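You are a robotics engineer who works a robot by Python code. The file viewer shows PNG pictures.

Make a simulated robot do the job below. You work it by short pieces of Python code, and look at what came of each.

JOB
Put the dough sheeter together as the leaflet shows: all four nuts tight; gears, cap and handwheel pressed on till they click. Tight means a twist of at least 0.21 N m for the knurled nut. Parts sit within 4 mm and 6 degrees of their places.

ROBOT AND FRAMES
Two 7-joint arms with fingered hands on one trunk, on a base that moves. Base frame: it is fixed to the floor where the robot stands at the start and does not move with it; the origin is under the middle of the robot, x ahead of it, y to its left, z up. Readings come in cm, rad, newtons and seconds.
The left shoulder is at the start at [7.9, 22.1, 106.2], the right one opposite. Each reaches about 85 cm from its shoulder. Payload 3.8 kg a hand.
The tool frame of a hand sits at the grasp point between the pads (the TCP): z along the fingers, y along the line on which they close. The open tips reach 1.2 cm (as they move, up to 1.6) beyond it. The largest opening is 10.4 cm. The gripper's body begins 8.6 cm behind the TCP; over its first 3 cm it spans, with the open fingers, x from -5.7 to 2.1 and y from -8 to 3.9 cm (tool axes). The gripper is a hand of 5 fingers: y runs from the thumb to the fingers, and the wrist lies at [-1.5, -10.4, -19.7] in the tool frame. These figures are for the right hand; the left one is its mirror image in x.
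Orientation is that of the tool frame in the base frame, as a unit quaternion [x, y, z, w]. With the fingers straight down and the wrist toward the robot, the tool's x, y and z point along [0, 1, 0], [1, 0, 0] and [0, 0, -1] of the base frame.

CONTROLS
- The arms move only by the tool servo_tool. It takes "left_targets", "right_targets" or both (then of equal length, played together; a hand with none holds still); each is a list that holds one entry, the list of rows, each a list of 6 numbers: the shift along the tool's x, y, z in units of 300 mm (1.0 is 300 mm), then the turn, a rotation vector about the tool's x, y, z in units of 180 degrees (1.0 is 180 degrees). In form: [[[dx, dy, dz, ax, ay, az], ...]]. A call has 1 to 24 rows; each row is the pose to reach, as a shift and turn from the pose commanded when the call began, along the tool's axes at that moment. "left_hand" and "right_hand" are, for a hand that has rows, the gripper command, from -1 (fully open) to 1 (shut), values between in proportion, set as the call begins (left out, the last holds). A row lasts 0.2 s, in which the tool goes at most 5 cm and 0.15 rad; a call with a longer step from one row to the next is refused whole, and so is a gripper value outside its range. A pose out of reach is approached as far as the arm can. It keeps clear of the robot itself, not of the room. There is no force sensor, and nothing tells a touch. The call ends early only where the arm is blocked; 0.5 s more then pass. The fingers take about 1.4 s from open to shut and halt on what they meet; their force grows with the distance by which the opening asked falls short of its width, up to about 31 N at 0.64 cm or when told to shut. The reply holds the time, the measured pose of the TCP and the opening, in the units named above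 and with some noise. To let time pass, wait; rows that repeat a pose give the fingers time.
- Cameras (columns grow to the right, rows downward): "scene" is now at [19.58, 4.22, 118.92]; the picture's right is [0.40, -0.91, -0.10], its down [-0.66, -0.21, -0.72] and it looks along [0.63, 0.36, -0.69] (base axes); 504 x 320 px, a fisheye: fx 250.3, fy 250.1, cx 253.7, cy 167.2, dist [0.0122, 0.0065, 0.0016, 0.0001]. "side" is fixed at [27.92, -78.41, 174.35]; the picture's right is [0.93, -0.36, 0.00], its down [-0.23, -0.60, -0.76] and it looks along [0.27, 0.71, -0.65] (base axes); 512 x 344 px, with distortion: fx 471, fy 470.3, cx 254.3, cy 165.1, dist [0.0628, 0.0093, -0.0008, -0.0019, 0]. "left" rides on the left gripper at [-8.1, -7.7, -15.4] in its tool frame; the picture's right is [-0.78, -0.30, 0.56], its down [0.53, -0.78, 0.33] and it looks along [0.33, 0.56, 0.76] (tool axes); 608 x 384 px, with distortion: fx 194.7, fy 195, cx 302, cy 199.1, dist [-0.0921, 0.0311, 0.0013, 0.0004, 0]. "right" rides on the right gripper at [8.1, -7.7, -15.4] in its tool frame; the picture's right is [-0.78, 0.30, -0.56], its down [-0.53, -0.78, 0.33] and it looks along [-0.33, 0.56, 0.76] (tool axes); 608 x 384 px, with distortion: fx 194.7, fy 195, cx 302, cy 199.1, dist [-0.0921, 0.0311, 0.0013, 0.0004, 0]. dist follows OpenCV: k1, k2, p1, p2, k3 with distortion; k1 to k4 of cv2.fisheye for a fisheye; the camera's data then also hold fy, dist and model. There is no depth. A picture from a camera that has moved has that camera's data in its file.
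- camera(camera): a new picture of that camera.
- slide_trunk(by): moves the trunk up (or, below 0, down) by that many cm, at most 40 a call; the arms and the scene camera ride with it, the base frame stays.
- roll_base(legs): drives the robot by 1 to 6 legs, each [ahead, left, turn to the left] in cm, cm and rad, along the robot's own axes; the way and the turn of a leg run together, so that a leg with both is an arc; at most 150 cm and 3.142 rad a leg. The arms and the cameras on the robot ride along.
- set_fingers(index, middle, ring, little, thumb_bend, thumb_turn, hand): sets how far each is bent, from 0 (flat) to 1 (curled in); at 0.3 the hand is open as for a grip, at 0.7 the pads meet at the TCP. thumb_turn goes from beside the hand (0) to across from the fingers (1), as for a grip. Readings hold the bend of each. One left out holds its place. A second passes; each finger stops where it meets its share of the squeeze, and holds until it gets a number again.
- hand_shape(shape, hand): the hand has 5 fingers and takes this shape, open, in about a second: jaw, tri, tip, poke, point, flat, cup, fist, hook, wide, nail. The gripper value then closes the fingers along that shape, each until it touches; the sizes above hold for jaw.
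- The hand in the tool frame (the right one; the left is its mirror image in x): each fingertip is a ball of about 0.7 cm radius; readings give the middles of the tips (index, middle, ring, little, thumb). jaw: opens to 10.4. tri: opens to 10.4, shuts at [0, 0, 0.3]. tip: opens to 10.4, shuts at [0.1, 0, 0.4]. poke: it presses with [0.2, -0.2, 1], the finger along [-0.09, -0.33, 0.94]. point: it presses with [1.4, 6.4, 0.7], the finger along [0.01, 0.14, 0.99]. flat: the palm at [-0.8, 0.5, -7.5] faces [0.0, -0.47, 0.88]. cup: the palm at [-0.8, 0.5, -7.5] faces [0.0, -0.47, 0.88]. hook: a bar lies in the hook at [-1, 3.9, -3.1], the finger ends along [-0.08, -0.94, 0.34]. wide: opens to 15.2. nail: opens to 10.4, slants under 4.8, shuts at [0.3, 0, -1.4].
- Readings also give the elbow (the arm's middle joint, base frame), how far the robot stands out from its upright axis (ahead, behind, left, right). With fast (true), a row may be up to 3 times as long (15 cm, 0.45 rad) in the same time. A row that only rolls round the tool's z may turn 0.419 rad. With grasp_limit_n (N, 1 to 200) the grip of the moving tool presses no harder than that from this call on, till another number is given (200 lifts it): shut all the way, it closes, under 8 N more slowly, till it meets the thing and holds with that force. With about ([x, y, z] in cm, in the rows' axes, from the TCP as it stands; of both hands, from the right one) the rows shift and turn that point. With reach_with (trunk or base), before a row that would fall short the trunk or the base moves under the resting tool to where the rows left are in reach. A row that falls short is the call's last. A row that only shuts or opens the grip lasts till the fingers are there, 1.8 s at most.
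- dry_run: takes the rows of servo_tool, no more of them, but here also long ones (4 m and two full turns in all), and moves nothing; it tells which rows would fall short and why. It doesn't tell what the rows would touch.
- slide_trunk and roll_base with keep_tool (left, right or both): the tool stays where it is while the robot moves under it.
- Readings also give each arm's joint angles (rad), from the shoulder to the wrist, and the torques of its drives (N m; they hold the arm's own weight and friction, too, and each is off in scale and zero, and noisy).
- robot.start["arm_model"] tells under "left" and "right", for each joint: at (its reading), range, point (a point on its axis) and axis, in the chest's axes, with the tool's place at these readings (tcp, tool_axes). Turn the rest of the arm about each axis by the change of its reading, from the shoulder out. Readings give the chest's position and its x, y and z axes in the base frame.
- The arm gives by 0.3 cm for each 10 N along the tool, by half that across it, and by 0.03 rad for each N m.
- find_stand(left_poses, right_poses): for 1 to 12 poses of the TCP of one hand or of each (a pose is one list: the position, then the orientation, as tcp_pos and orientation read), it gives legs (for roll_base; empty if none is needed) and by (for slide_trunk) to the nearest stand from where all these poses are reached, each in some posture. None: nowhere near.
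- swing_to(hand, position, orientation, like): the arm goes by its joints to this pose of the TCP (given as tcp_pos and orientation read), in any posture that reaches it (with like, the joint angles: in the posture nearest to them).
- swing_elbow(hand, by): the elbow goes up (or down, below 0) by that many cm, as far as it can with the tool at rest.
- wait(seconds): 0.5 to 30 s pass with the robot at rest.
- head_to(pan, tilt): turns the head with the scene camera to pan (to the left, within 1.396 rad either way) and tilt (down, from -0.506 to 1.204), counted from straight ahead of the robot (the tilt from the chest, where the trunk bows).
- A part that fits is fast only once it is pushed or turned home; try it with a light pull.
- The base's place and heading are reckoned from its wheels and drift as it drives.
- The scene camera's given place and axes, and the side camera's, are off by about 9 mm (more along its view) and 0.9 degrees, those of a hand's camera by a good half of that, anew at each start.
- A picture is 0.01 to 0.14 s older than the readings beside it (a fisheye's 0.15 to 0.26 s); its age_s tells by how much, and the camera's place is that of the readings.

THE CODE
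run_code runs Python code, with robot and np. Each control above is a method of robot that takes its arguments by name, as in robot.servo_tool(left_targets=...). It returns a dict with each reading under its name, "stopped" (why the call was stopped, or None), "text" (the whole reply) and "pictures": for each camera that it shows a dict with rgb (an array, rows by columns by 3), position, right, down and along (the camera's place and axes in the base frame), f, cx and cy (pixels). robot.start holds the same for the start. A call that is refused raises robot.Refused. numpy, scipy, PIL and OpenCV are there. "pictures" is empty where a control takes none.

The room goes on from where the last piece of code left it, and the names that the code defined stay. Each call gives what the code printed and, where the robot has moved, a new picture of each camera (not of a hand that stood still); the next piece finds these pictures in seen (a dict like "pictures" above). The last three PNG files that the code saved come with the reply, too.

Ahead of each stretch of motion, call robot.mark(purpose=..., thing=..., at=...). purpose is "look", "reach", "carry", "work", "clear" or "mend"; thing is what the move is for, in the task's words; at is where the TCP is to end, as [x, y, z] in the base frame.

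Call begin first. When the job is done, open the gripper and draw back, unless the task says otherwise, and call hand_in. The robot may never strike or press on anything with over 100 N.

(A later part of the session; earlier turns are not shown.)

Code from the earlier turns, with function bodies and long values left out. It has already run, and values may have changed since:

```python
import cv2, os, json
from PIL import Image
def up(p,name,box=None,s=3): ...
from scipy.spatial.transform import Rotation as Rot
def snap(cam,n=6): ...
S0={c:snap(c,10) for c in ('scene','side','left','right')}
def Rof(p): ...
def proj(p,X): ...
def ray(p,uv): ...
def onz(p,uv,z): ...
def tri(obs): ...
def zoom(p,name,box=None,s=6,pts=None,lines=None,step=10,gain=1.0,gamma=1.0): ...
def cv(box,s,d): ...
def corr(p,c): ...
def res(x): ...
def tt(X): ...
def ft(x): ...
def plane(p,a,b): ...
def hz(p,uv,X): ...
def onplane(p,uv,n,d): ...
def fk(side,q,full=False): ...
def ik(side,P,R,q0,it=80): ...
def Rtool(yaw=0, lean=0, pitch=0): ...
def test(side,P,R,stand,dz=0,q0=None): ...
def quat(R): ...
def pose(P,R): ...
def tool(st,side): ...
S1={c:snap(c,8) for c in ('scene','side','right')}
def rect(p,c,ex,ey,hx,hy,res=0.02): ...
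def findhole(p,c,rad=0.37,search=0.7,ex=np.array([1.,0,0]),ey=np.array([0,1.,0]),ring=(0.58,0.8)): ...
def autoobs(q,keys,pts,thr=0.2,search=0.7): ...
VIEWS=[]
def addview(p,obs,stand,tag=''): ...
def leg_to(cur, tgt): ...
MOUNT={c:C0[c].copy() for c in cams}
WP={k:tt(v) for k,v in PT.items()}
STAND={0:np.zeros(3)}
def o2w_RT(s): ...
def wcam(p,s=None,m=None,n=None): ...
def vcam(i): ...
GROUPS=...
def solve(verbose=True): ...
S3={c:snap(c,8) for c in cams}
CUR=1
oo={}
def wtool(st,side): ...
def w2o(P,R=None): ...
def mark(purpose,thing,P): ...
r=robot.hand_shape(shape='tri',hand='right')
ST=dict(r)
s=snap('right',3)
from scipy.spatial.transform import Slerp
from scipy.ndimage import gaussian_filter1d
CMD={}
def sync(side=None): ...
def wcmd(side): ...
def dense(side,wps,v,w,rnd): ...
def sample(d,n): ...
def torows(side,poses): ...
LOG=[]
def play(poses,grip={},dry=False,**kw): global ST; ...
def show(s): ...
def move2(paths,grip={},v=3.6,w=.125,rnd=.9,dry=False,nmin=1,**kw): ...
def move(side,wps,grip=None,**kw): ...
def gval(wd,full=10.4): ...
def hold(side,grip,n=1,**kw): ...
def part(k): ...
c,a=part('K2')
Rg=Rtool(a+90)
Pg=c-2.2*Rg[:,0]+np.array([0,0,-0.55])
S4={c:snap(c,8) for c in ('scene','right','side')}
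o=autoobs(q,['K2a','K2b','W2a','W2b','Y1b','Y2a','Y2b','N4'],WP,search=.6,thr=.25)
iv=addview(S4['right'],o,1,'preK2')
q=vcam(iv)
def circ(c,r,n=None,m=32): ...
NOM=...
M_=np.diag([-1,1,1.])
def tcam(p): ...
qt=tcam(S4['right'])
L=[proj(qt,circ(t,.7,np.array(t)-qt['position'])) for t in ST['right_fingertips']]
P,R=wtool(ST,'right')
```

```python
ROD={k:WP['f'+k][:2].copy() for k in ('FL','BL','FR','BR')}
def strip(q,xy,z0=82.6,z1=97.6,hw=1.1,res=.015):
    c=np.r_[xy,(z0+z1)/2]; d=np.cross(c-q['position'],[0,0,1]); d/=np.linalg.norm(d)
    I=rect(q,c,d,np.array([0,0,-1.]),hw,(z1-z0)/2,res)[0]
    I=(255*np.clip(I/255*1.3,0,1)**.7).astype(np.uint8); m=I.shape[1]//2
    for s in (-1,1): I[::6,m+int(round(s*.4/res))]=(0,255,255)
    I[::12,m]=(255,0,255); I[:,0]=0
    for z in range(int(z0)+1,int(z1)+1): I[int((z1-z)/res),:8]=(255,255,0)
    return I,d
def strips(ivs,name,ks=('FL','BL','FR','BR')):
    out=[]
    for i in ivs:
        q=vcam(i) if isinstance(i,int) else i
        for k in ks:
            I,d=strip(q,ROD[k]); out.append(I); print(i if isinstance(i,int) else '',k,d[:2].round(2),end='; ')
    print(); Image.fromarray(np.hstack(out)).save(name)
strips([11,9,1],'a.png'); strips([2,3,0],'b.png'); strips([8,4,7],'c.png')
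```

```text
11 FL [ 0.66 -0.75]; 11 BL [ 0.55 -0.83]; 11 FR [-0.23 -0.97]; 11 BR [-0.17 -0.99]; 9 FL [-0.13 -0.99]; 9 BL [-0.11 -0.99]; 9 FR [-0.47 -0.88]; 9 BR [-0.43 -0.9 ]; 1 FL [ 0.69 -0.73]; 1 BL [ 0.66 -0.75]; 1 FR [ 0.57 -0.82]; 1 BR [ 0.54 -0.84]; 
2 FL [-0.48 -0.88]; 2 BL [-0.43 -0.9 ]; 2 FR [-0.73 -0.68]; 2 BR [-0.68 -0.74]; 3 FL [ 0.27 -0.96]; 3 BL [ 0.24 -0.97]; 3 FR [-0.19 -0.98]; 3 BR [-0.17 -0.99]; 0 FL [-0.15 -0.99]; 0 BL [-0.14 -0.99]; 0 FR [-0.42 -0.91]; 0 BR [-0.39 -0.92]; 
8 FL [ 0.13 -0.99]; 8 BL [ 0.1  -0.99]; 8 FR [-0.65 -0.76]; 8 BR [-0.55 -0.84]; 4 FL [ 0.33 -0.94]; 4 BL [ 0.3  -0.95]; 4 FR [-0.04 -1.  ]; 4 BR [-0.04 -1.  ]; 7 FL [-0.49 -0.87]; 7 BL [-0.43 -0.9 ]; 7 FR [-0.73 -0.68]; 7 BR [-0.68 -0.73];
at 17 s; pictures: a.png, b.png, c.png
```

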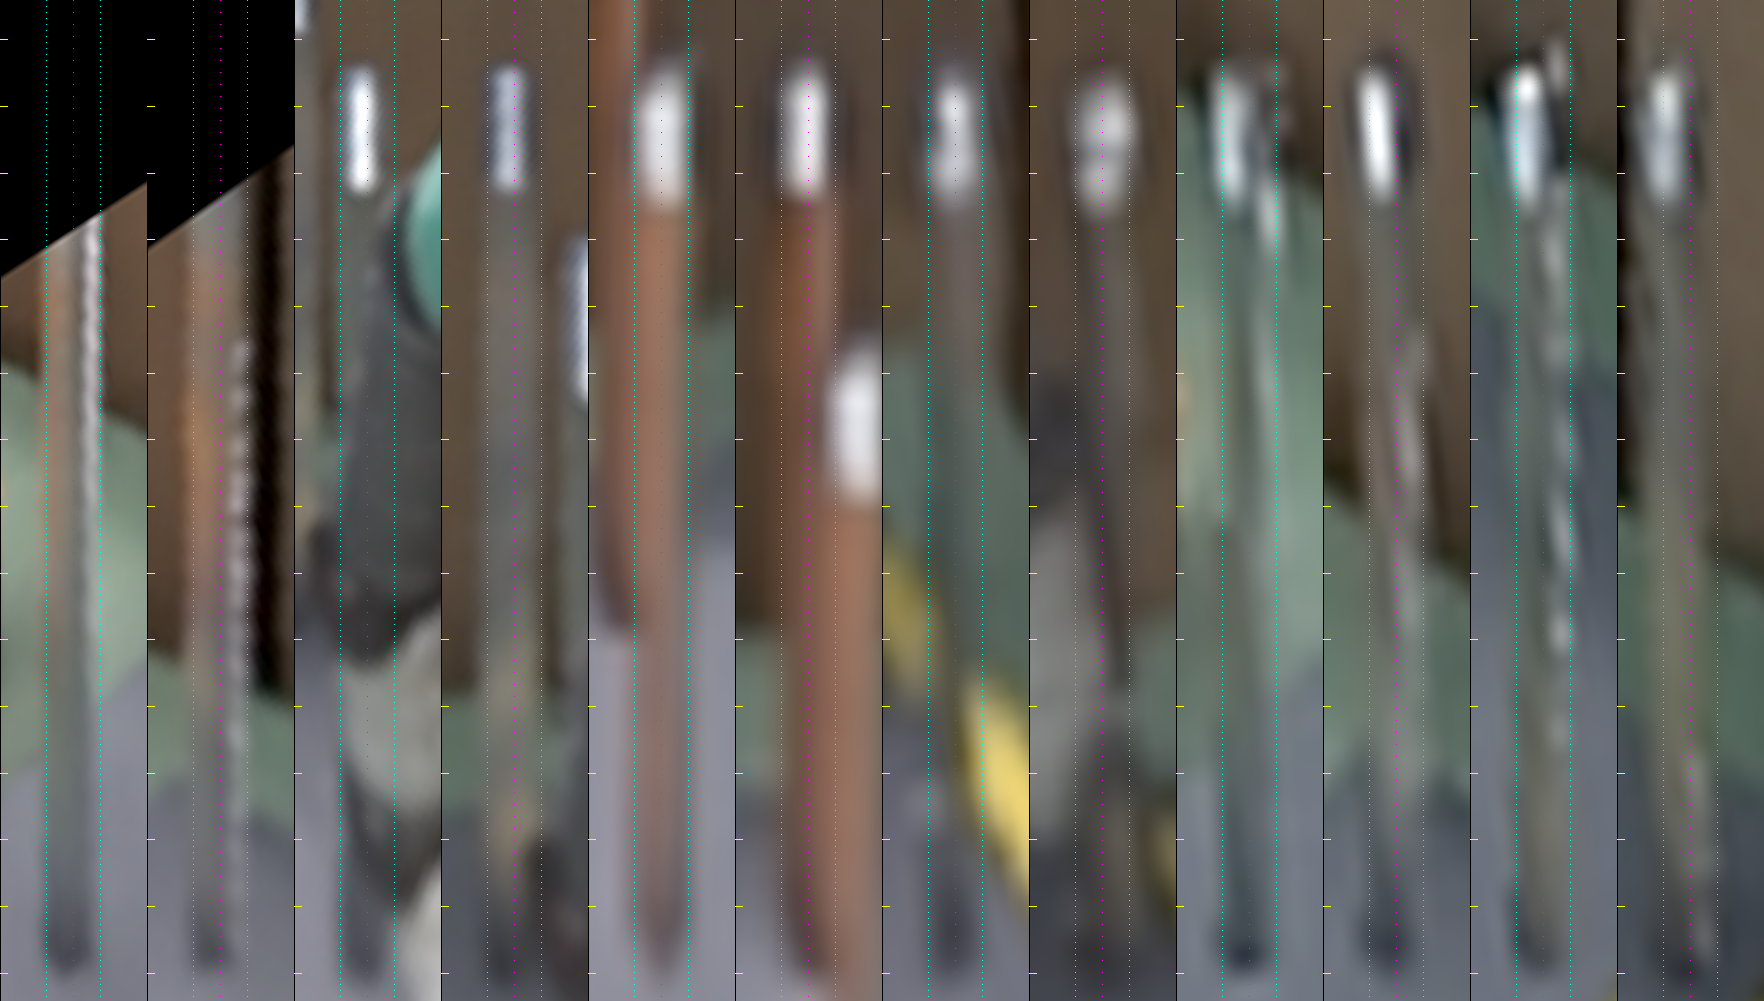

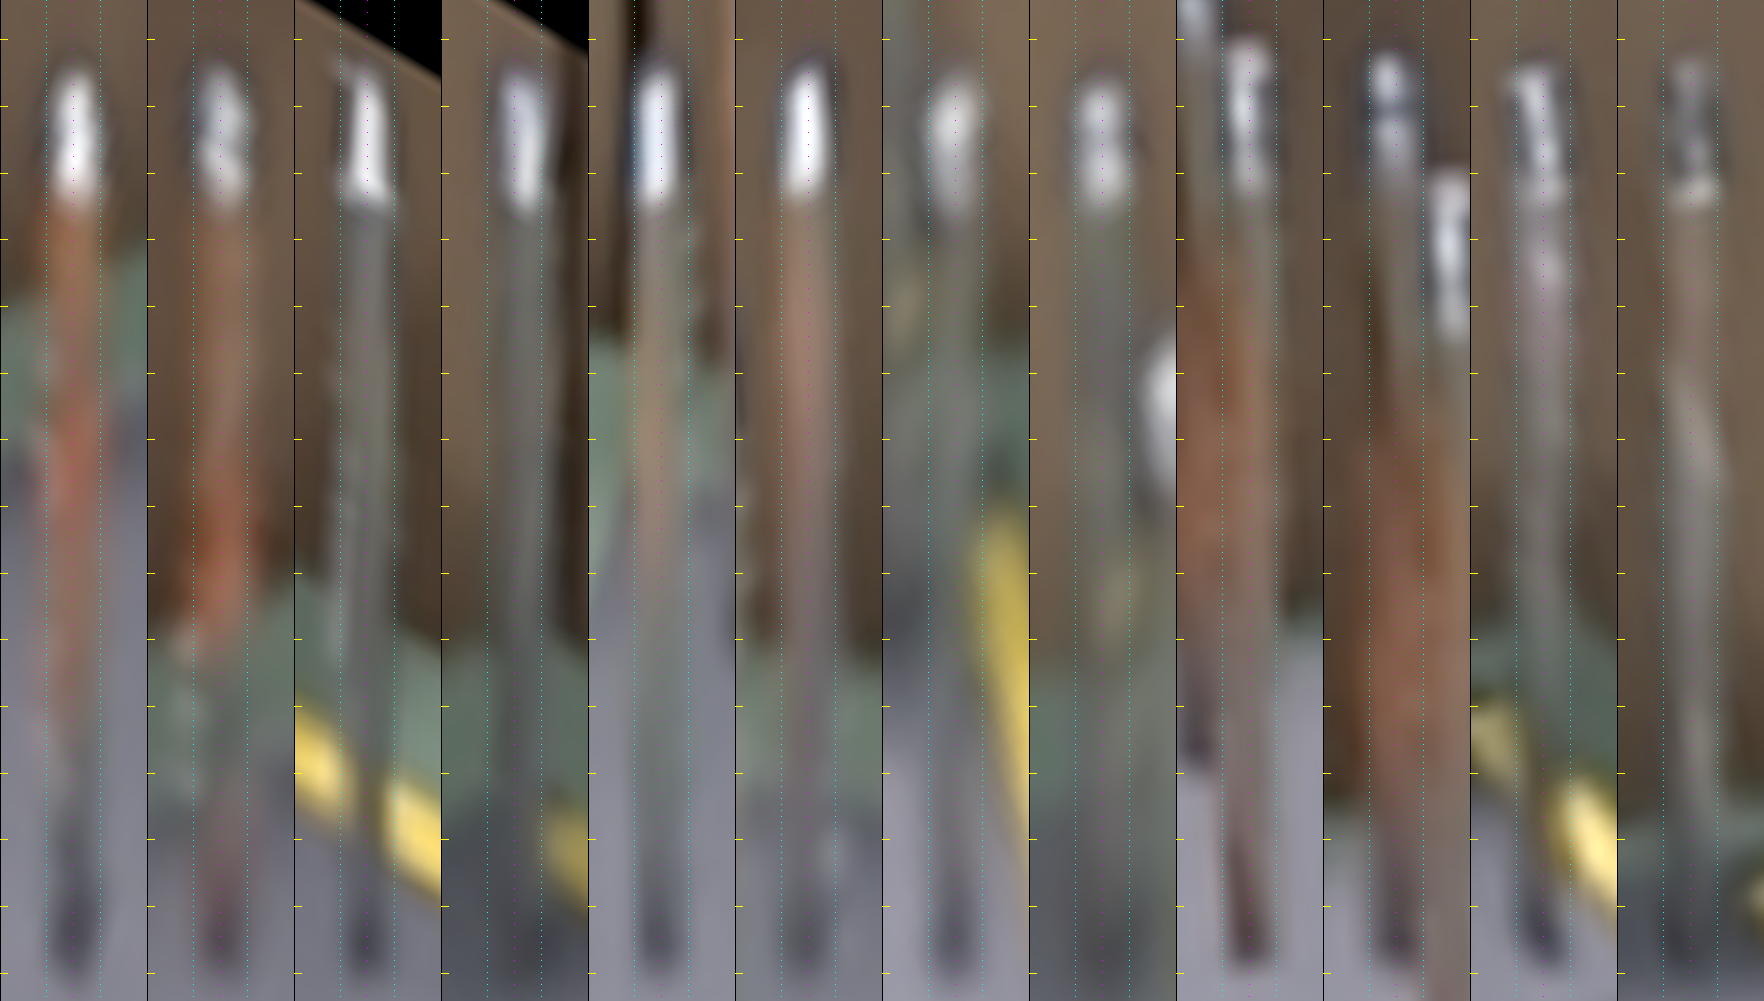

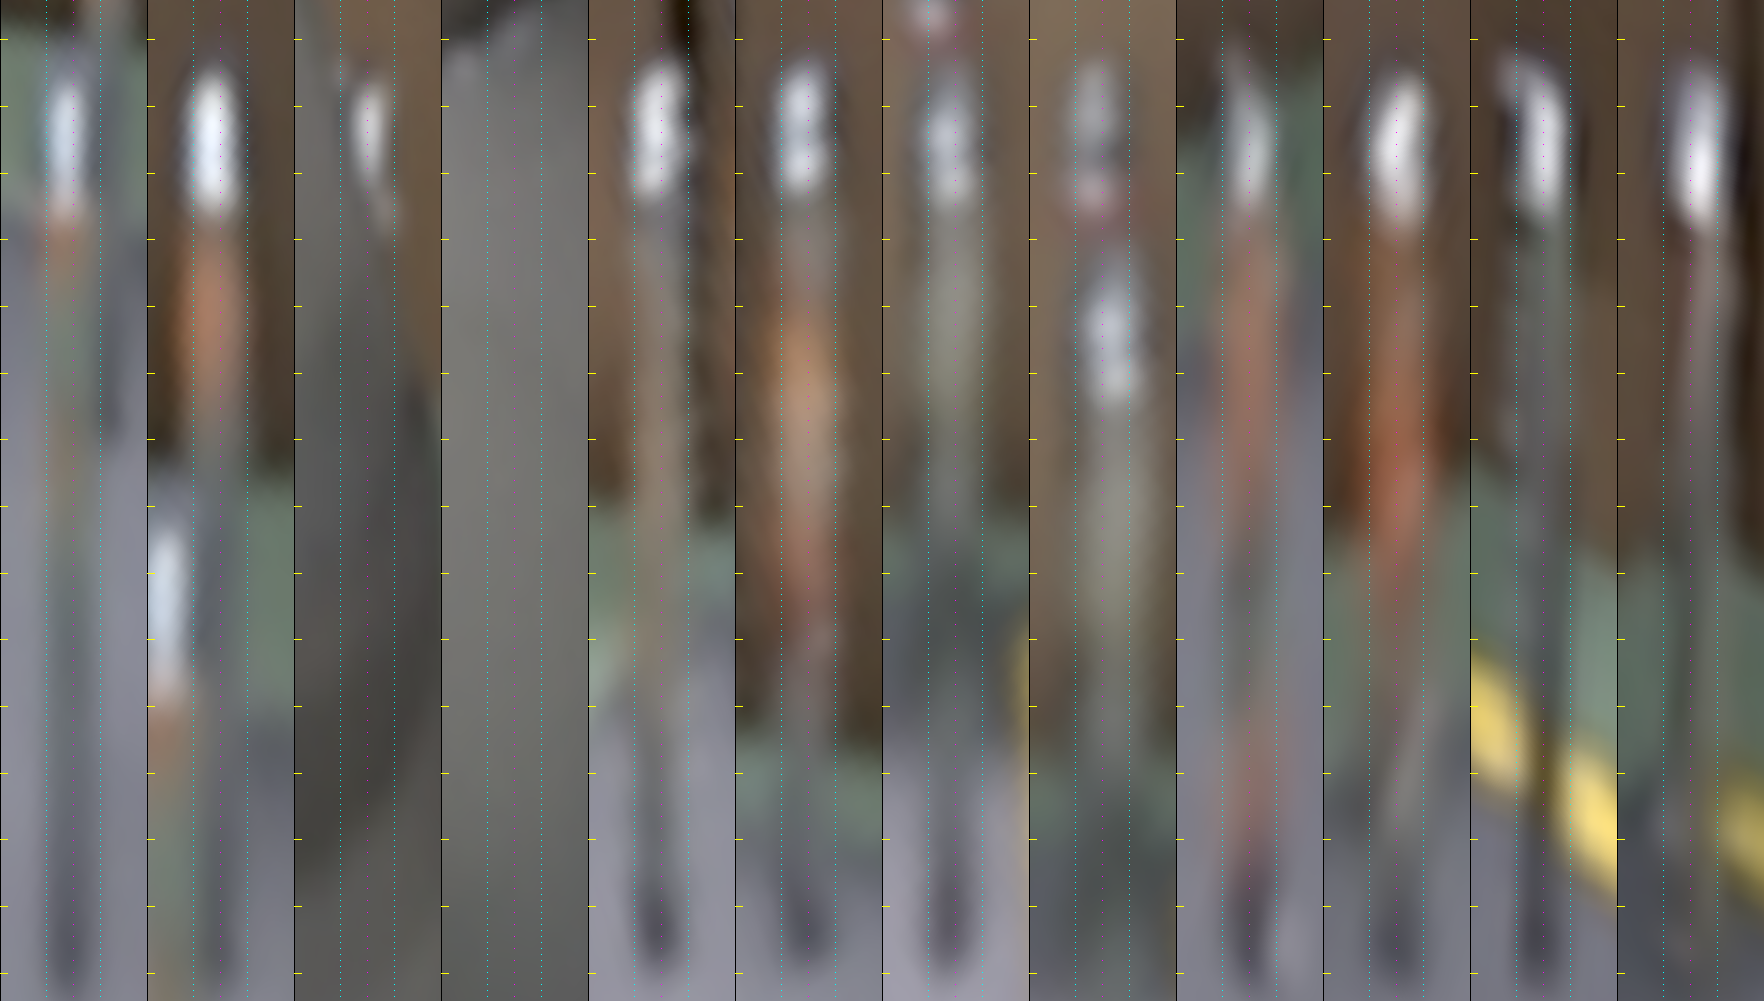

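```python
from scipy.ndimage import map_coordinates
for v in VIEWS:
    for k in ('tFL','tBL','tFR','tBR'): v['obs'].pop(k,None)
GROUPS=[g for g in GROUPS if g[0]!='tFL']
solve(False)
def seg(a,b,n1,n2,ds=.22,m=.2):
    a=np.array(a,float);b=np.array(b,float);L=np.linalg.norm(b-a); 
    return ('s',a,b,np.array(n1,float),np.array(n2,float))
def model_block(d):
    # origin at the top centre; x long, z up. d: L,W,H,notch w,notch depth,hole r,spacing
    L,W,H,nw,nd,hr,sp=d; l,w,g=L/2,W/2,nw/2; E=[]; X,Y,Z=np.eye(3)
    def S(a,b,n1,n2,n):
        a=np.array(a,float);b=np.array(b,float); t=(b-a)/np.linalg.norm(b-a)
        for s in np.linspace(0,1,n+2)[1:-1]: E.append(np.r_[a+(b-a)*s,t,n1,n2])
    for sy in (-1,1):
        if nw>0:
            for sx in (-1,1):
                S((sx*g,sy*w,0),(sx*l,sy*w,0),Z,sy*Y,10)
        else: S((-l,sy*w,0),(l,sy*w,0),Z,sy*Y,int(L*2.6))
        if H>.45: S((-l,sy*w,-H),(l,sy*w,-H),sy*Y,sy*Y,int(L*2.6))
        for sx in (-1,1):
            if H>2: S((sx*l,sy*w,0),(sx*l,sy*w,-H),sx*X,sy*Y,8)
    for sx in (-1,1):
        S((sx*l,-w,0),(sx*l,w,0),Z,sx*X,6)
        if H>.45: S((sx*l,-w,-H),(sx*l,w,-H),sx*X,sx*X,6)
        if nw>0: S((sx*g,-w,0),(sx*g,w,0),Z,Z,5)
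        for a in np.arange(16)*np.pi/8: E.append(np.r_[sx*sp/2+hr*np.cos(a),hr*np.sin(a),0,-np.sin(a),np.cos(a),0,Z,Z])
    return np.array(E)
def segdist(C,Xs,a,b):
    # distance between sight lines C->X and the segment a-b
    s=np.linspace(0,1,14)[:,None]; pts=a+(b-a)*s; D=Xs-C; Ln=np.linalg.norm(D,axis=1); D=D/Ln[:,None]
    t=np.clip((pts-C)@D.T,0,Ln); return np.linalg.norm(pts[:,None]-C-t[...,None]*D,axis=2).min(0)
def edge_meas(q,X,Tn,rng):
    im=q['f32'] if 'f32' in q else q['rgb'].astype(np.float32); im=np.sqrt(np.maximum(im,0)+8)*20
    uv=proj(q,X); t=proj(q,X+.02*Tn)-uv; t/=np.linalg.norm(t,axis=1)[:,None]+1e-9; n=np.stack([-t[:,1],t[:,0]],1)
    s=np.arange(-rng-1,rng+1.01,.2); pr=0
    for k in (-.7,0,.7):
        g=uv[:,None]+s[None,:,None]*n[:,None]+k*t[:,None]
        pr=pr+cv2.remap(im,g[...,0].astype(np.float32),g[...,1].astype(np.float32),cv2.INTER_CUBIC)/3
    G=np.linalg.norm(gaussian_filter1d(pr,2.2,axis=1,order=1),axis=2)/.2
    pk=np.zeros_like(G,bool); pk[:,1:-1]=(G[:,1:-1]>G[:,:-2])&(G[:,1:-1]>=G[:,2:]); pk[:,np.abs(s)>rng]=False
    sc=np.where(pk,np.sqrt(G)*np.exp(-.5*(s/(rng*.55))**2),0); j=np.clip(sc.argmax(1),1,len(s)-2); i=np.arange(len(j))
    a,b,c=G[i,j-1],G[i,j],G[i,j+1]; off=s[j]+.2*np.clip(.5*(a-c)/np.minimum(a-2*b+c,-1e-6),-1,1)
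    H,W=im.shape[:2]; ok=(sc[i,j]>0)&(b>2.0)&(uv[:,0]>3)&(uv[:,1]>3)&(uv[:,0]<W-4)&(uv[:,1]<H-4)
    return uv+off[:,None]*n,n,ok,np.clip(b/10,.2,1)
def fitobj(qs,mfun,d0,P0,R0,sp=(.5,.5,.5),sr=(3,3,5),sd=None,occ=None,rngs=(4,3,2,1.5,1.2,1.2),verbose=True,Pinit=None):
    # sp: prior sigma (cm) along object axes, sr: deg about object axes
    d0=np.array(d0,float); sd=np.zeros(len(d0)) if sd is None else np.array(sd,float); fr=np.where(sd>0)[0]
    x=np.zeros(6+len(fr)); sig=np.r_[sp,np.radians(sr),sd[fr]]
    if Pinit is not None: x[:3]=R0.T@(Pinit[0]-P0); x[3:6]=Rot.from_matrix(R0.T@Pinit[1]).as_rotvec()
    def un(x):
        d=d0.copy(); d[fr]+=x[6:]; return P0+R0@x[:3],R0@Rot.from_rotvec(x[3:6]).as_matrix(),d
    for rng in rngs:
        P,R,d=un(x); E=mfun(d); X=P+E[:,:3]@R.T; Ms=[]
        for q in qs:
            v=q['position']-X; v/=np.linalg.norm(v,axis=1)[:,None]
            vis=np.maximum((v*(E[:,6:9]@R.T)).sum(1),(v*(E[:,9:12]@R.T)).sum(1))>.08
            for a,b,rad in (occ or []): vis&=segdist(q['position'],X,a,b)>rad
            tg,n,ok,w=edge_meas(q,X,E[:,3:6]@R.T,rng); k=np.where(vis&ok)[0]; Ms.append((k,tg[k],n[k],w[k]))
        def res(x):
            P,R,d=un(x); X=P+mfun(d)[:,:3]@R.T
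            return np.concatenate([((proj(q,X[k])-tg)*n).sum(1)*np.sqrt(w)/.45 for q,(k,tg,n,w) in zip(qs,Ms)])
        for it in range(3):
            r=res(x); J=np.stack([(res(x+1e-4*e)-r)/1e-4 for e in np.eye(len(x))],1)
            w=1/(1+(r/(rng*.55))**2); H=J.T@(J*w[:,None])+np.diag(1/sig**2); x=x-np.linalg.solve(H,J.T@(w*r)+x/sig**2)
    P,R,d=un(x); r=res(x); S=np.sqrt(np.diag(np.linalg.inv(H)))
    if verbose: print('fit n',[len(m[0]) for m in Ms],'med %.2f px'%(np.median(np.abs(r))*.45),'dP',x[:3].round(2),'dR',np.degrees(x[3:6]).round(1),'sd',S[:3].round(2),np.degrees(S[3:6]).round(1),'d',d.round(2) if len(fr) else '')
    X=P+mfun(d)[:,:3]@R.T
    return dict(P=P,R=R,d=d,X=X,k=[m[0] for m in Ms],tg=[m[1] for m in Ms])
def drawfit(q,f,i,name,margin=25,s=None,extra=None,gamma=.6):
    uv=proj(q,f['X'][f['k'][i]]) if len(f['k'][i]) else proj(q,f['X']); lo=uv.min(0)-margin; hi=uv.max(0)+margin
    s=s or int(min(14,1000/max(hi-lo)))
    L=[[u-.06,u+.06] for u in uv]+[[u+[.06,-.06],u-[.06,-.06]] for u in uv]+(extra or [])
    return zoom(q,name,(lo[0],lo[1],hi[0],hi[1]),s,lines=L,gamma=gamma)
def Rz(a): return Rot.from_euler('z',a,degrees=True).as_matrix()
def vq(i,p): q=vcam(i); q['f32']=p['f32']; return q
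c,a=part('K2'); qs=[vq(11,S4['right']),vq(3,S0['right']),vq(1,S0['side']),vq(9,S3['scene'])]
f=fitobj(qs,model_block,[8.2,2.1,4.4,1.2,1.1,.44,5.6],c,Rz(a),sp=(.1,.1,.1),sr=(.1,.1,1),sd=[.2,.2,.2,.2,0,.1,.03]); DK=f['d']; print(f['P'])
drawfit(qs[0],f,0,'a.png')
c,a=part('W2'); f2=fitobj(qs,model_block,[8.2,2.1,3.8,1.2,1.1,.44,5.6],c,Rz(a),sp=(.1,.1,.1),sr=(.1,.1,1),sd=[.2,.2,.2,.2,0,.1,.03]); DW=f2['d']; print(f2['P'])
c,a=part('Y2'); f3=fitobj(qs+[vq(8,S3['right'])],model_block,[8.2,2.1,.8,0,0,.44,5.6],c,Rz(a),sp=(.1,.1,.1),sr=(.1,.1,1),sd=[.2,.2,.2,0,0,.1,.03]); DY=f3['d']; print(f3['P'])
drawfit(qs[0],f3,0,'b.png')
c,a=part('K1'); f4=fitobj([vq(8,S3['right']),vq(4,S1['right']),vq(3,S0['right']),vq(9,S3['scene'])],model_block,[8.2,2.1,4.4,1.2,1.1,.44,5.6],c,Rz(a),sp=(.1,.1,.1),sr=(.1,.1,1),sd=[.2,.2,.2,.2,0,.1,.03]); print(f4['P'])
```

```text
fit n [134, 139, 145, 142] med 0.16 px dP [ 0.01 -0.   -0.05] dR [0.1 0.  0.1] sd [0.01 0.01 0.02] [0.1 0.1 0.1] d [8.36 2.21 4.62 1.39 1.1  0.37 5.62]
[32.752  7.602 86.485]
fit n [122, 142, 145, 145] med 0.18 px dP [ 0.01 -0.   -0.  ] dR [-0.1 -0.   0. ] sd [0.01 0.   0.01] [0.1 0.1 0.1] d [8.45 2.26 4.12 1.21 1.1  0.42 5.6 ]
[21.761  6.95  85.824]
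Traceback (most recent call last):
  File "code24", line 82, in <module>
    c,a=part('Y2'); f3=fitobj(qs+[vq(8,S3['right'])],model_block,[8.2,2.1,.8,0,0,.44,5.6],c,Rz(a),sp=(.1,.1,.1),sr=(.1,.1,1),sd=[.2,.2,.2,0,0,.1,.03]); DY=f3['d']; print(f3['P'])
                       ~~~~~~^^^^^^^^^^^^^^^^^^^^^^^^^^^^^^^^^^^^^^^^^^^^^^^^^^^^^^^^^^^^^^^^^^^^^^^^^^^^^^^^^^^^^^^^^^^^^^^^^^^^^^^^^^^^^^^^^^^^^^^^^
  File "code24", line 65, in fitobj
    r=res(x); J=np.stack([(res(x+1e-4*e)-r)/1e-4 for e in np.eye(len(x))],1)
  File "code24", line 63, in res
    return np.concatenate([((proj(q,X[k])-tg)*n).sum(1)*np.sqrt(w)/.45 for q,(k,tg,n,w) in zip(qs,Ms)])
                                    ~^^^
IndexError: index 88 is out of bounds for axis 0 with size 88
at 17 s; pictures: a.png
```

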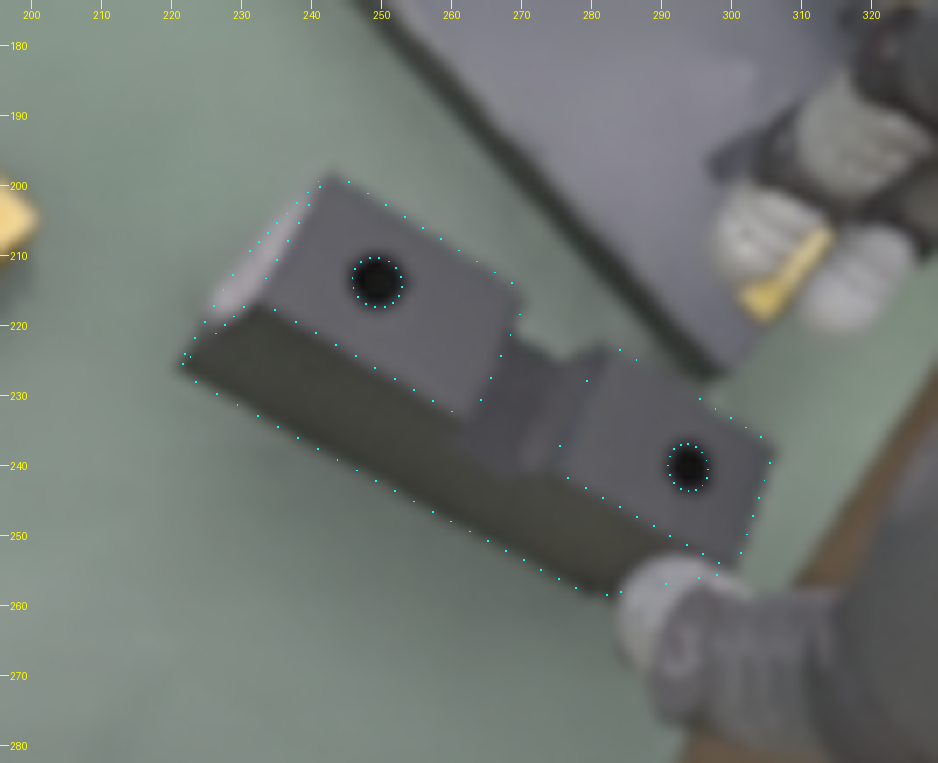

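```python
import inspect
EXPO=1.0
def edge_meas(q,X,Tn,rng):
    im=q['f32'] if 'f32' in q else q['rgb'].astype(np.float32); lin=(110*(np.maximum(im,0)/110)**EXPO).astype(np.float32)
    uv=proj(q,X); t=proj(q,X+.02*Tn)-uv; t/=np.linalg.norm(t,axis=1)[:,None]+1e-9; n=np.stack([-t[:,1],t[:,0]],1)
    s=np.arange(-rng-1,rng+1.01,.2); pr=0
    for k in (-.7,0,.7):
        g=uv[:,None]+s[None,:,None]*n[:,None]+k*t[:,None]
        pr=pr+cv2.remap(lin,g[...,0].astype(np.float32),g[...,1].astype(np.float32),cv2.INTER_CUBIC)/3
    G=np.linalg.norm(gaussian_filter1d(pr,2.2,axis=1,order=1),axis=2)/.2
    pk=np.zeros_like(G,bool); pk[:,1:-1]=(G[:,1:-1]>G[:,:-2])&(G[:,1:-1]>=G[:,2:]); pk[:,np.abs(s)>rng]=False
    sc=np.where(pk,np.sqrt(G)*np.exp(-.5*(s/(rng*.55))**2),0); j=np.clip(sc.argmax(1),1,len(s)-2); i=np.arange(len(j))
    a,b,c=G[i,j-1],G[i,j],G[i,j+1]; off=s[j]+.2*np.clip(.5*(a-c)/np.minimum(a-2*b+c,-1e-6),-1,1)
    H,W=im.shape[:2]; ok=(sc[i,j]>0)&(b>2.0)&(uv[:,0]>3)&(uv[:,1]>3)&(uv[:,0]<W-4)&(uv[:,1]<H-4)
    return uv+off[:,None]*n,n,ok,np.clip(b/10,.2,1)
def model_block(d):
    L,W,H,nw,nd,hr,sp=d; l,w,g=L/2,W/2,nw/2; E=[]; X,Y,Z=np.eye(3); nl=22 if L<12 else 44
    def S(a,b,n1,n2,n):
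        a=np.array(a,float);b=np.array(b,float); t=(b-a)/np.linalg.norm(b-a)
        for s in np.linspace(0,1,n+2)[1:-1]: E.append(np.r_[a+(b-a)*s,t,n1,n2])
    for sy in (-1,1):
        if nw>0:
            for sx in (-1,1): S((sx*g,sy*w,0),(sx*l,sy*w,0),Z,sy*Y,10)
        else: S((-l,sy*w,0),(l,sy*w,0),Z,sy*Y,nl)
        if H>.4: S((-l,sy*w,-H),(l,sy*w,-H),sy*Y,sy*Y,nl)
        for sx in (-1,1):
            if H>2: S((sx*l,sy*w,0),(sx*l,sy*w,-H),sx*X,sy*Y,8)
    for sx in (-1,1):
        S((sx*l,-w,0),(sx*l,w,0),Z,sx*X,6)
        if H>.4: S((sx*l,-w,-H),(sx*l,w,-H),sx*X,sx*X,6)
        if nw>0: S((sx*g,-w,0),(sx*g,w,0),Z,Z,5)
        for a in np.arange(16)*np.pi/8: E.append(np.r_[sx*sp/2+hr*np.cos(a),hr*np.sin(a),0,-np.sin(a),np.cos(a),0,Z,Z])
    return np.array(E)
qa=[vq(11,S4['right']),vq(8,S3['right']),vq(3,S0['right']),vq(4,S1['right']),vq(9,S3['scene']),vq(2,S0['left'])]
for EXPO in (2.0,1.0):
  for k,d,sd in (('K2',[8.4,2.2,4.6,1.2,1.1,.44,5.6],[.2,.2,.2,.2,0,.1,.03]),('K1',[8.4,2.2,4.6,1.2,1.1,.44,5.6],[.2,.2,.2,.2,0,.1,.03]),('W2',[8.4,2.2,4,1.2,1.1,.44,5.6],[.2,.2,.2,.2,0,.1,.03]),('W1',[8.4,2.2,4,1.2,1.1,.44,5.6],[.2,.2,.2,.2,0,.1,.03]),('Y1',[8.4,2.2,.8,0,0,.44,5.6],[.2,.2,.1,0,0,.1,.03]),('R1',[8.4,2.2,.3,0,0,.44,5.6],[.2,.2,0,0,0,.1,.03]),('B1',[21.6,2.2,.6,0,0,.44,19.05],[.3,.2,.1,0,0,.1,.05])):
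    c,a=part(k); f=fitobj(qa[1:] if k in('K1','W1','R1','B1') else qa[:1]+qa[2:],model_block,d,c,Rz(a),sp=(.1,.1,.1),sr=(.1,.1,1),sd=sd,verbose=False); print(EXPO,k,f['P'].round(2),f['d'].round(2))
```

```text
2.0 K2 [32.75  7.61 86.53] [8.44 2.21 4.84 1.61 1.1  0.46 5.61]
2.0 K1 [25.4  35.63 86.53] [8.44 2.21 4.84 1.64 1.1  0.46 5.61]
2.0 W2 [21.76  6.95 85.8 ] [8.4  2.2  4.15 1.22 1.1  0.45 5.61]
2.0 W1 [ 6.23 21.97 85.82] [8.43 2.21 4.1  1.41 1.1  0.44 5.6 ]
Traceback (most recent call last):
  File "code25", line 38, in <module>
    c,a=part(k); f=fitobj(qa[1:] if k in('K1','W1','R1','B1') else qa[:1]+qa[2:],model_block,d,c,Rz(a),sp=(.1,.1,.1),sr=(.1,.1,1),sd=sd,verbose=False); print(EXPO,k,f['P'].round(2),f['d'].round(2))
                   ~~~~~~^^^^^^^^^^^^^^^^^^^^^^^^^^^^^^^^^^^^^^^^^^^^^^^^^^^^^^^^^^^^^^^^^^^^^^^^^^^^^^^^^^^^^^^^^^^^^^^^^^^^^^^^^^^^^^^^^^^^^^^^^^^^^
  File "code24", line 65, in fitobj
    r=res(x); J=np.stack([(res(x+1e-4*e)-r)/1e-4 for e in np.eye(len(x))],1)
  File "code24", line 63, in res
    return np.concatenate([((proj(q,X[k])-tg)*n).sum(1)*np.sqrt(w)/.45 for q,(k,tg,n,w) in zip(qs,Ms)])
                                    ~^^^
IndexError: index 100 is out of bounds for axis 0 with size 88
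at 17 s; pictures: none, as the robot has not moved
```

```python
EXPO=2.0
def mk_model(tall,notch,bottom,nl=22):
    def f(d):
        L,W,H,nw,nd,hr,sp=d; l,w,g=L/2,W/2,nw/2; E=[]; X,Y,Z=np.eye(3)
        def S(a,b,n1,n2,n):
            a=np.array(a,float);b=np.array(b,float); t=(b-a)/np.linalg.norm(b-a); s=np.linspace(0,1,n+2)[1:-1,None]
            E.append(np.hstack([a+(b-a)*s,np.tile(np.r_[t,n1,n2],(n,1))]))
        for sy in (-1,1):
            if notch:
                for sx in (-1,1): S((sx*g,sy*w,0),(sx*l,sy*w,0),Z,sy*Y,10)
            else: S((-l,sy*w,0),(l,sy*w,0),Z,sy*Y,nl)
            if bottom: S((-l,sy*w,-H),(l,sy*w,-H),sy*Y,sy*Y,nl)
            for sx in (-1,1):
                if tall: S((sx*l,sy*w,0),(sx*l,sy*w,-H),sx*X,sy*Y,8)
        a=np.arange(16)*np.pi/8; o=0*a
        for sx in (-1,1):
            S((sx*l,-w,0),(sx*l,w,0),Z,sx*X,6)
            if bottom: S((sx*l,-w,-H),(sx*l,w,-H),sx*X,sx*X,6)
            if notch: S((sx*g,-w,0),(sx*g,w,0),Z,Z,5)
            E.append(np.stack([sx*sp/2+hr*np.cos(a),hr*np.sin(a),o,-np.sin(a),np.cos(a),o,o,o,o+1,o,o,o+1],1))
        return np.vstack(E)
    return f
MB=mk_model(1,1,1); MP=mk_model(0,0,0); MBAR=mk_model(0,0,0,44)
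for k,m,d in (('Y1',MP,[8.4,2.2,.8,0,0,.45,5.6]),('Y2',MP,[8.4,2.2,.8,0,0,.45,5.6]),('R1',MP,[8.4,2.2,.3,0,0,.45,5.6]),('B1',MBAR,[21.6,2.2,.6,0,0,.45,19.05])):
    c,a=part(k); f=fitobj(qa[1:],m,d,c,Rz(a),sp=(.1,.1,.1),sr=(.1,.1,1),sd=[.2,.2,0,0,0,.1,.05],verbose=False); print(k,f['P'].round(2),f['d'].round(2))
DK=[8.42,2.2,4.65,1.3,1.1,.45,5.6]; DW=[8.42,2.2,4.0,1.3,1.1,.45,5.6]
def truetool(q):
    # tool pose implied by a located hand camera
    Pt=tcam(q); R=Rof(q)@Rof(Pt).T; return q['position']-R@Pt['position'],R
c,a=part('K2'); Rg=Rtool(a+90); Pg=c-2.15*Rg[:,0]+np.array([0,0,-0.6])
Pt,Rtt=truetool(vcam(11)); Pc,Rc=wcmd('right'); print('true-cmd',Pt-Pc,np.degrees(Rot.from_matrix(Rtt@Rc.T).as_rotvec()))
mark('reach','black bearing block',Pg)
move('right',[(Pg-(Pt-Pc),Rg)],v=1.5)
hold('right',1.0,grasp_limit_n=14); print(ST['right_fingertips'],ST['right_bend'])
S5={c:snap(c,8) for c in ('scene','right')}
zoom(S5['right'],'a.png',(210,150,390,310),7,gamma=.6)
zoom(S5['scene'],'b.png',(270,160,370,260),10,gamma=.6)
```

```text
Y1 [22.3  19.66 82.89] [8.38 2.12 0.8  0.   0.   0.47 5.62]
Y2 [25.92 15.23 82.9 ] [8.36 2.12 0.8  0.   0.   0.47 5.61]
R1 [15.57 31.54 82.34] [8.31 2.12 0.3  0.   0.   0.49 5.6 ]
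B1 [14.34 13.21 82.63] [21.41  2.16  0.6   0.    0.    0.46 19.04]
true-cmd [-0.088  0.131  0.051] [-0.493 -0.173 -0.019]
right t 18.1 P [33.29  5.35 85.87] err [-0.19 -0.09 -0.01] [-0.3 -0.   0. ] w 4.23 q [ 1.13  1.54 -1.35  1.95  1.11 -0.67  0.51]
right t 19.6 P [33.5   5.48 85.9 ] err [0.02 0.05 0.02] [-0.5 -0.2 -0.1] w 1.82 q [ 1.13  1.55 -1.35  1.95  1.11 -0.67  0.51]
[[0.81, 1.37, 0.39], [-0.94, 1.4, 0.47], [-2.53, -0.69, -5.52], [-3.74, -0.79, -6.2], [0.0, -2.1, 0.33]] [0.64, 0.64, 0.95, 0.96, 0.61, 1.0]
at 20 s; pictures: scene, right, side, a.png, b.png
```

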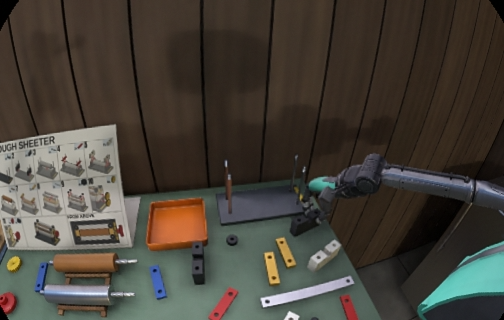

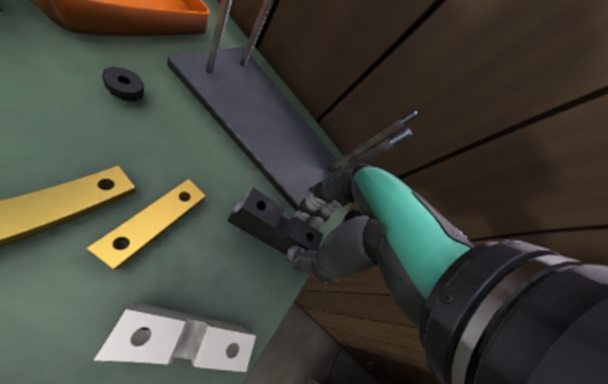

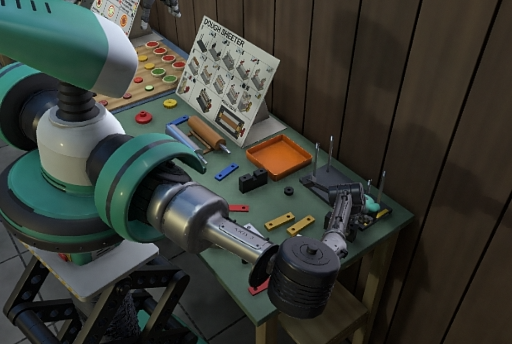

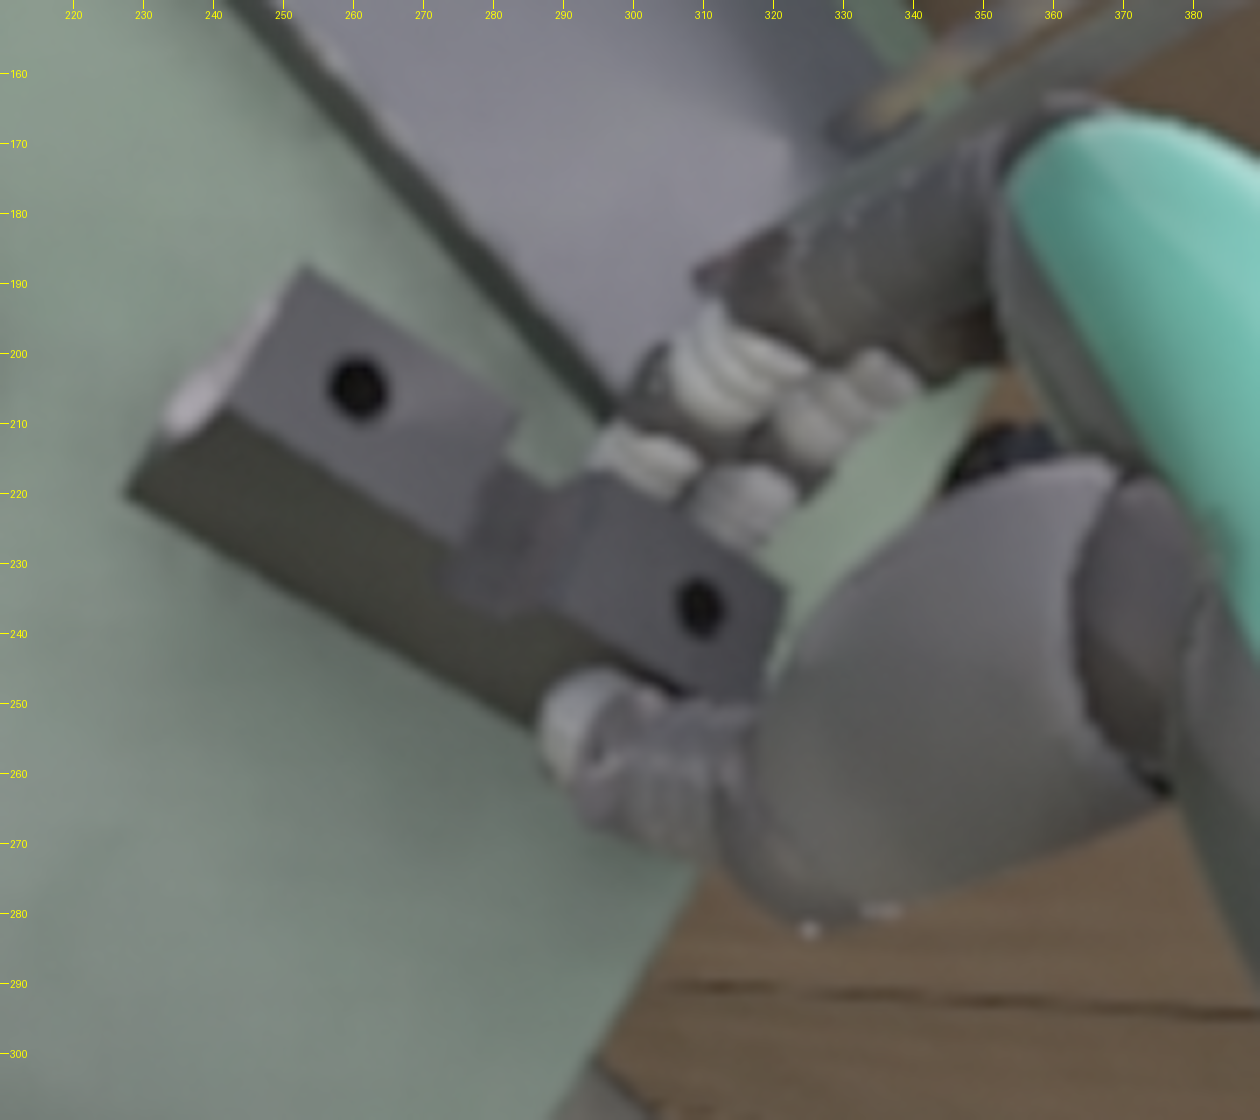

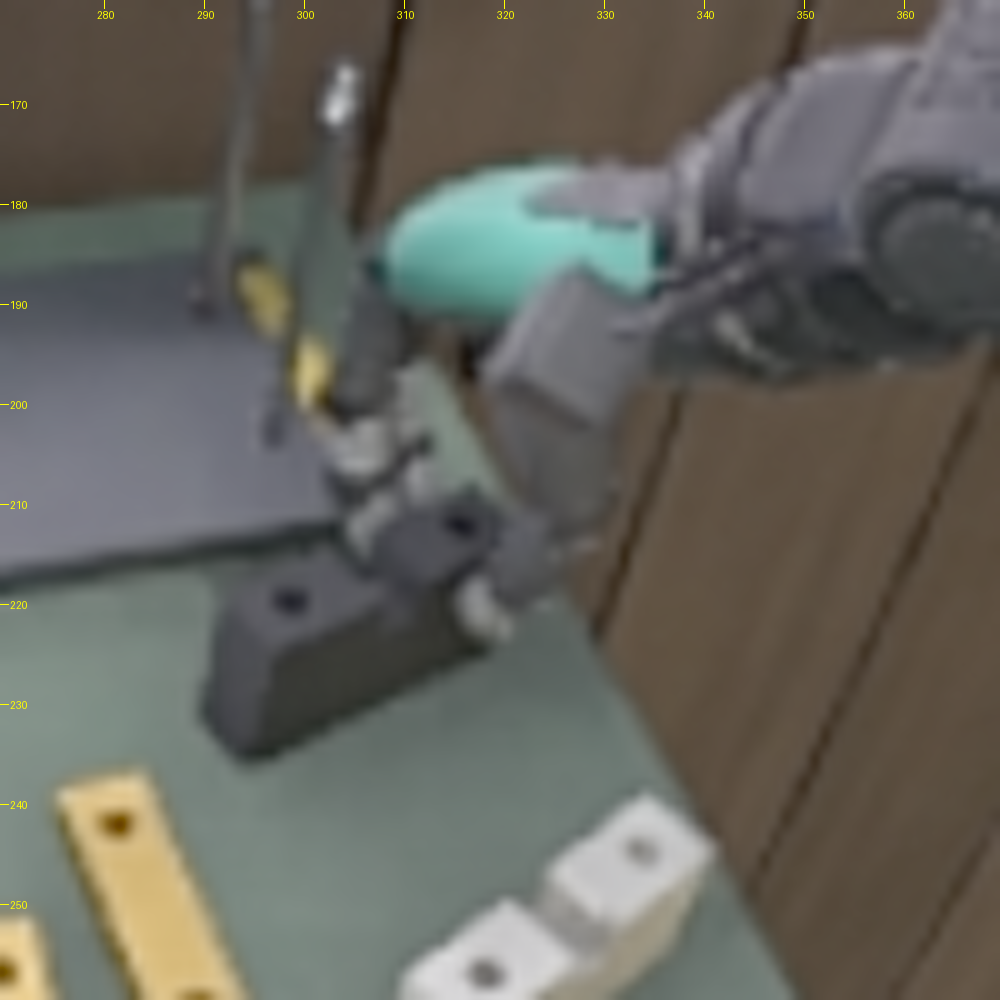

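```python
def handocc(side,P=None,R=None):
    f=np.array(ST[side+'_fingertips']); sx=1 if side=='right' else -1; A=lambda *v:np.array([v[0]*sx,v[1],v[2]])
    o=[(f[4],f[4]*[1,1,0]+A(0,-1.2,-3),1.15),(f[4]*[1,1,0]+A(0,-1.4,-4),A(0,-3,-9),2.0),(A(-1,2,-8),A(-1.5,-7,-16),3.6)]
    for i in (0,1): o+=[(f[i]+A(0,.25,0),A(f[i][0]*sx,max(f[i][1]+1.2,3.2),-3.5),.9)]
    if P is not None: o=[(P+R@a,P+R@b,r) for a,b,r in o]
    return o
def inhand(p,mf,d,P0,R0,name=None,**kw):
    q=tcam(p); f=fitobj([q],mf,d,np.array(P0,float),R0,occ=handocc(p['cam']),**kw)
    print(' in tool',f['P'].round(2),'rot',np.degrees(Rot.from_matrix(FLIP.T@f['R']).as_rotvec()).round(1))
    if name: drawfit(q,f,0,name)
    return f
FLIP=np.diag([1,-1,-1.])
fh0=inhand(S5['right'],MB,DK,(2.15,0,-.6),FLIP,'a.png')
q=wcam(S5['right']); o=autoobs(q,['K2a','K2b','W2a','W2b','Y1b','Y2a','Y2b','N4'],WP,search=.6,thr=.25); addview(S5['right'],o,1,'gripK2'); solve(2)
mark('carry','black bearing block',(45.5,7.1,90))
move('right',[(Pg+[0,0,9],Rg),(Pg+[2,0.5,16],Rtool(35)),((41.5,7,102.5),Rtool(90))])
r=robot.slide_trunk(by=-9,keep_tool='right'); ST=dict(r); print(r['stopped'],r['chest position']); show('right'); sync('left')
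S6={c:snap(c,8) for c in ('scene','right','side')}
fh=inhand(S6['right'],MB,DK,fh0['P'],fh0['R'],'b.png'); print(ST['right_fingertips'])
zoom(S6['side'],'c.png',(0,150,300,344),4,gamma=.55)
```

```text
fit n [104] med 0.12 px dP [0.11 0.17 0.11] dR [ 0.7 -0.7 -0.5] sd [0.01 0.03 0.05] [0.2 0.3 0.2] d 
 in tool [ 2.26 -0.17 -0.71] rot [ 0.7 -0.7 -0.5]
scene [0.416 0.014 0.077] [0.534 0.148 0.283] sd [0.158 0.147 0.157]
side [ 0.222 -0.083 -0.346] [ 0.348  0.099 -0.   ] sd [0.276 0.261 0.332]
left [0.357 0.537 0.244] [-0.84   0.15   0.155] sd [0.176 0.173 0.178]
right [ 0.016  0.023 -0.468] [-0.2    0.02  -0.212] sd [0.163 0.155 0.188]
{1: array([0.1  , 0.295, 0.007])}
11 right preK2 8 rms 0.07 W2b [-0.1 -0.1] n [-0.   -0.02 -0.08] [ 1.3 -0.4 -0.4]
12 right gripK2 7 rms 0.17 K2b [-0.1 -0.6] n [ 0.06  0.04 -0.05] [-2.2 -0.7  0.3]
right t 23.3 P [ 41.41   6.99 102.46] err [-0.09 -0.01 -0.04] [-0.  -0.1  0.2] w 1.57 q [ 1.55  0.97 -1.14  0.96  1.96 -1.65 -1.33]
None [23.35, 3.51, 108.41]
right t 25.4 P [ 41.44   7.01 102.66] err [-0.06  0.01  0.16] [-0.  -0.1 -0. ] w 1.57 q [ 1.8   1.01 -1.04  1.05  1.95 -1.83 -1.16]
fit n [90] med 0.12 px dP [ 0.12 -0.03 -0.08] dR [-0.1  3.2 -0.6] sd [0.02 0.03 0.06] [0.2 0.6 0.4] d 
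 in tool [ 2.38 -0.14 -0.64] rot [ 0.6  2.5 -1.1]
[[0.81, 1.37, 0.39], [-0.89, 1.26, 0.43], [-2.52, -0.31, -6.59], [-3.73, -0.62, -7.1], [0.07, -1.83, 0.31]]
at 25 s; pictures: scene, right, left, side, a.png, b.png, c.png
```

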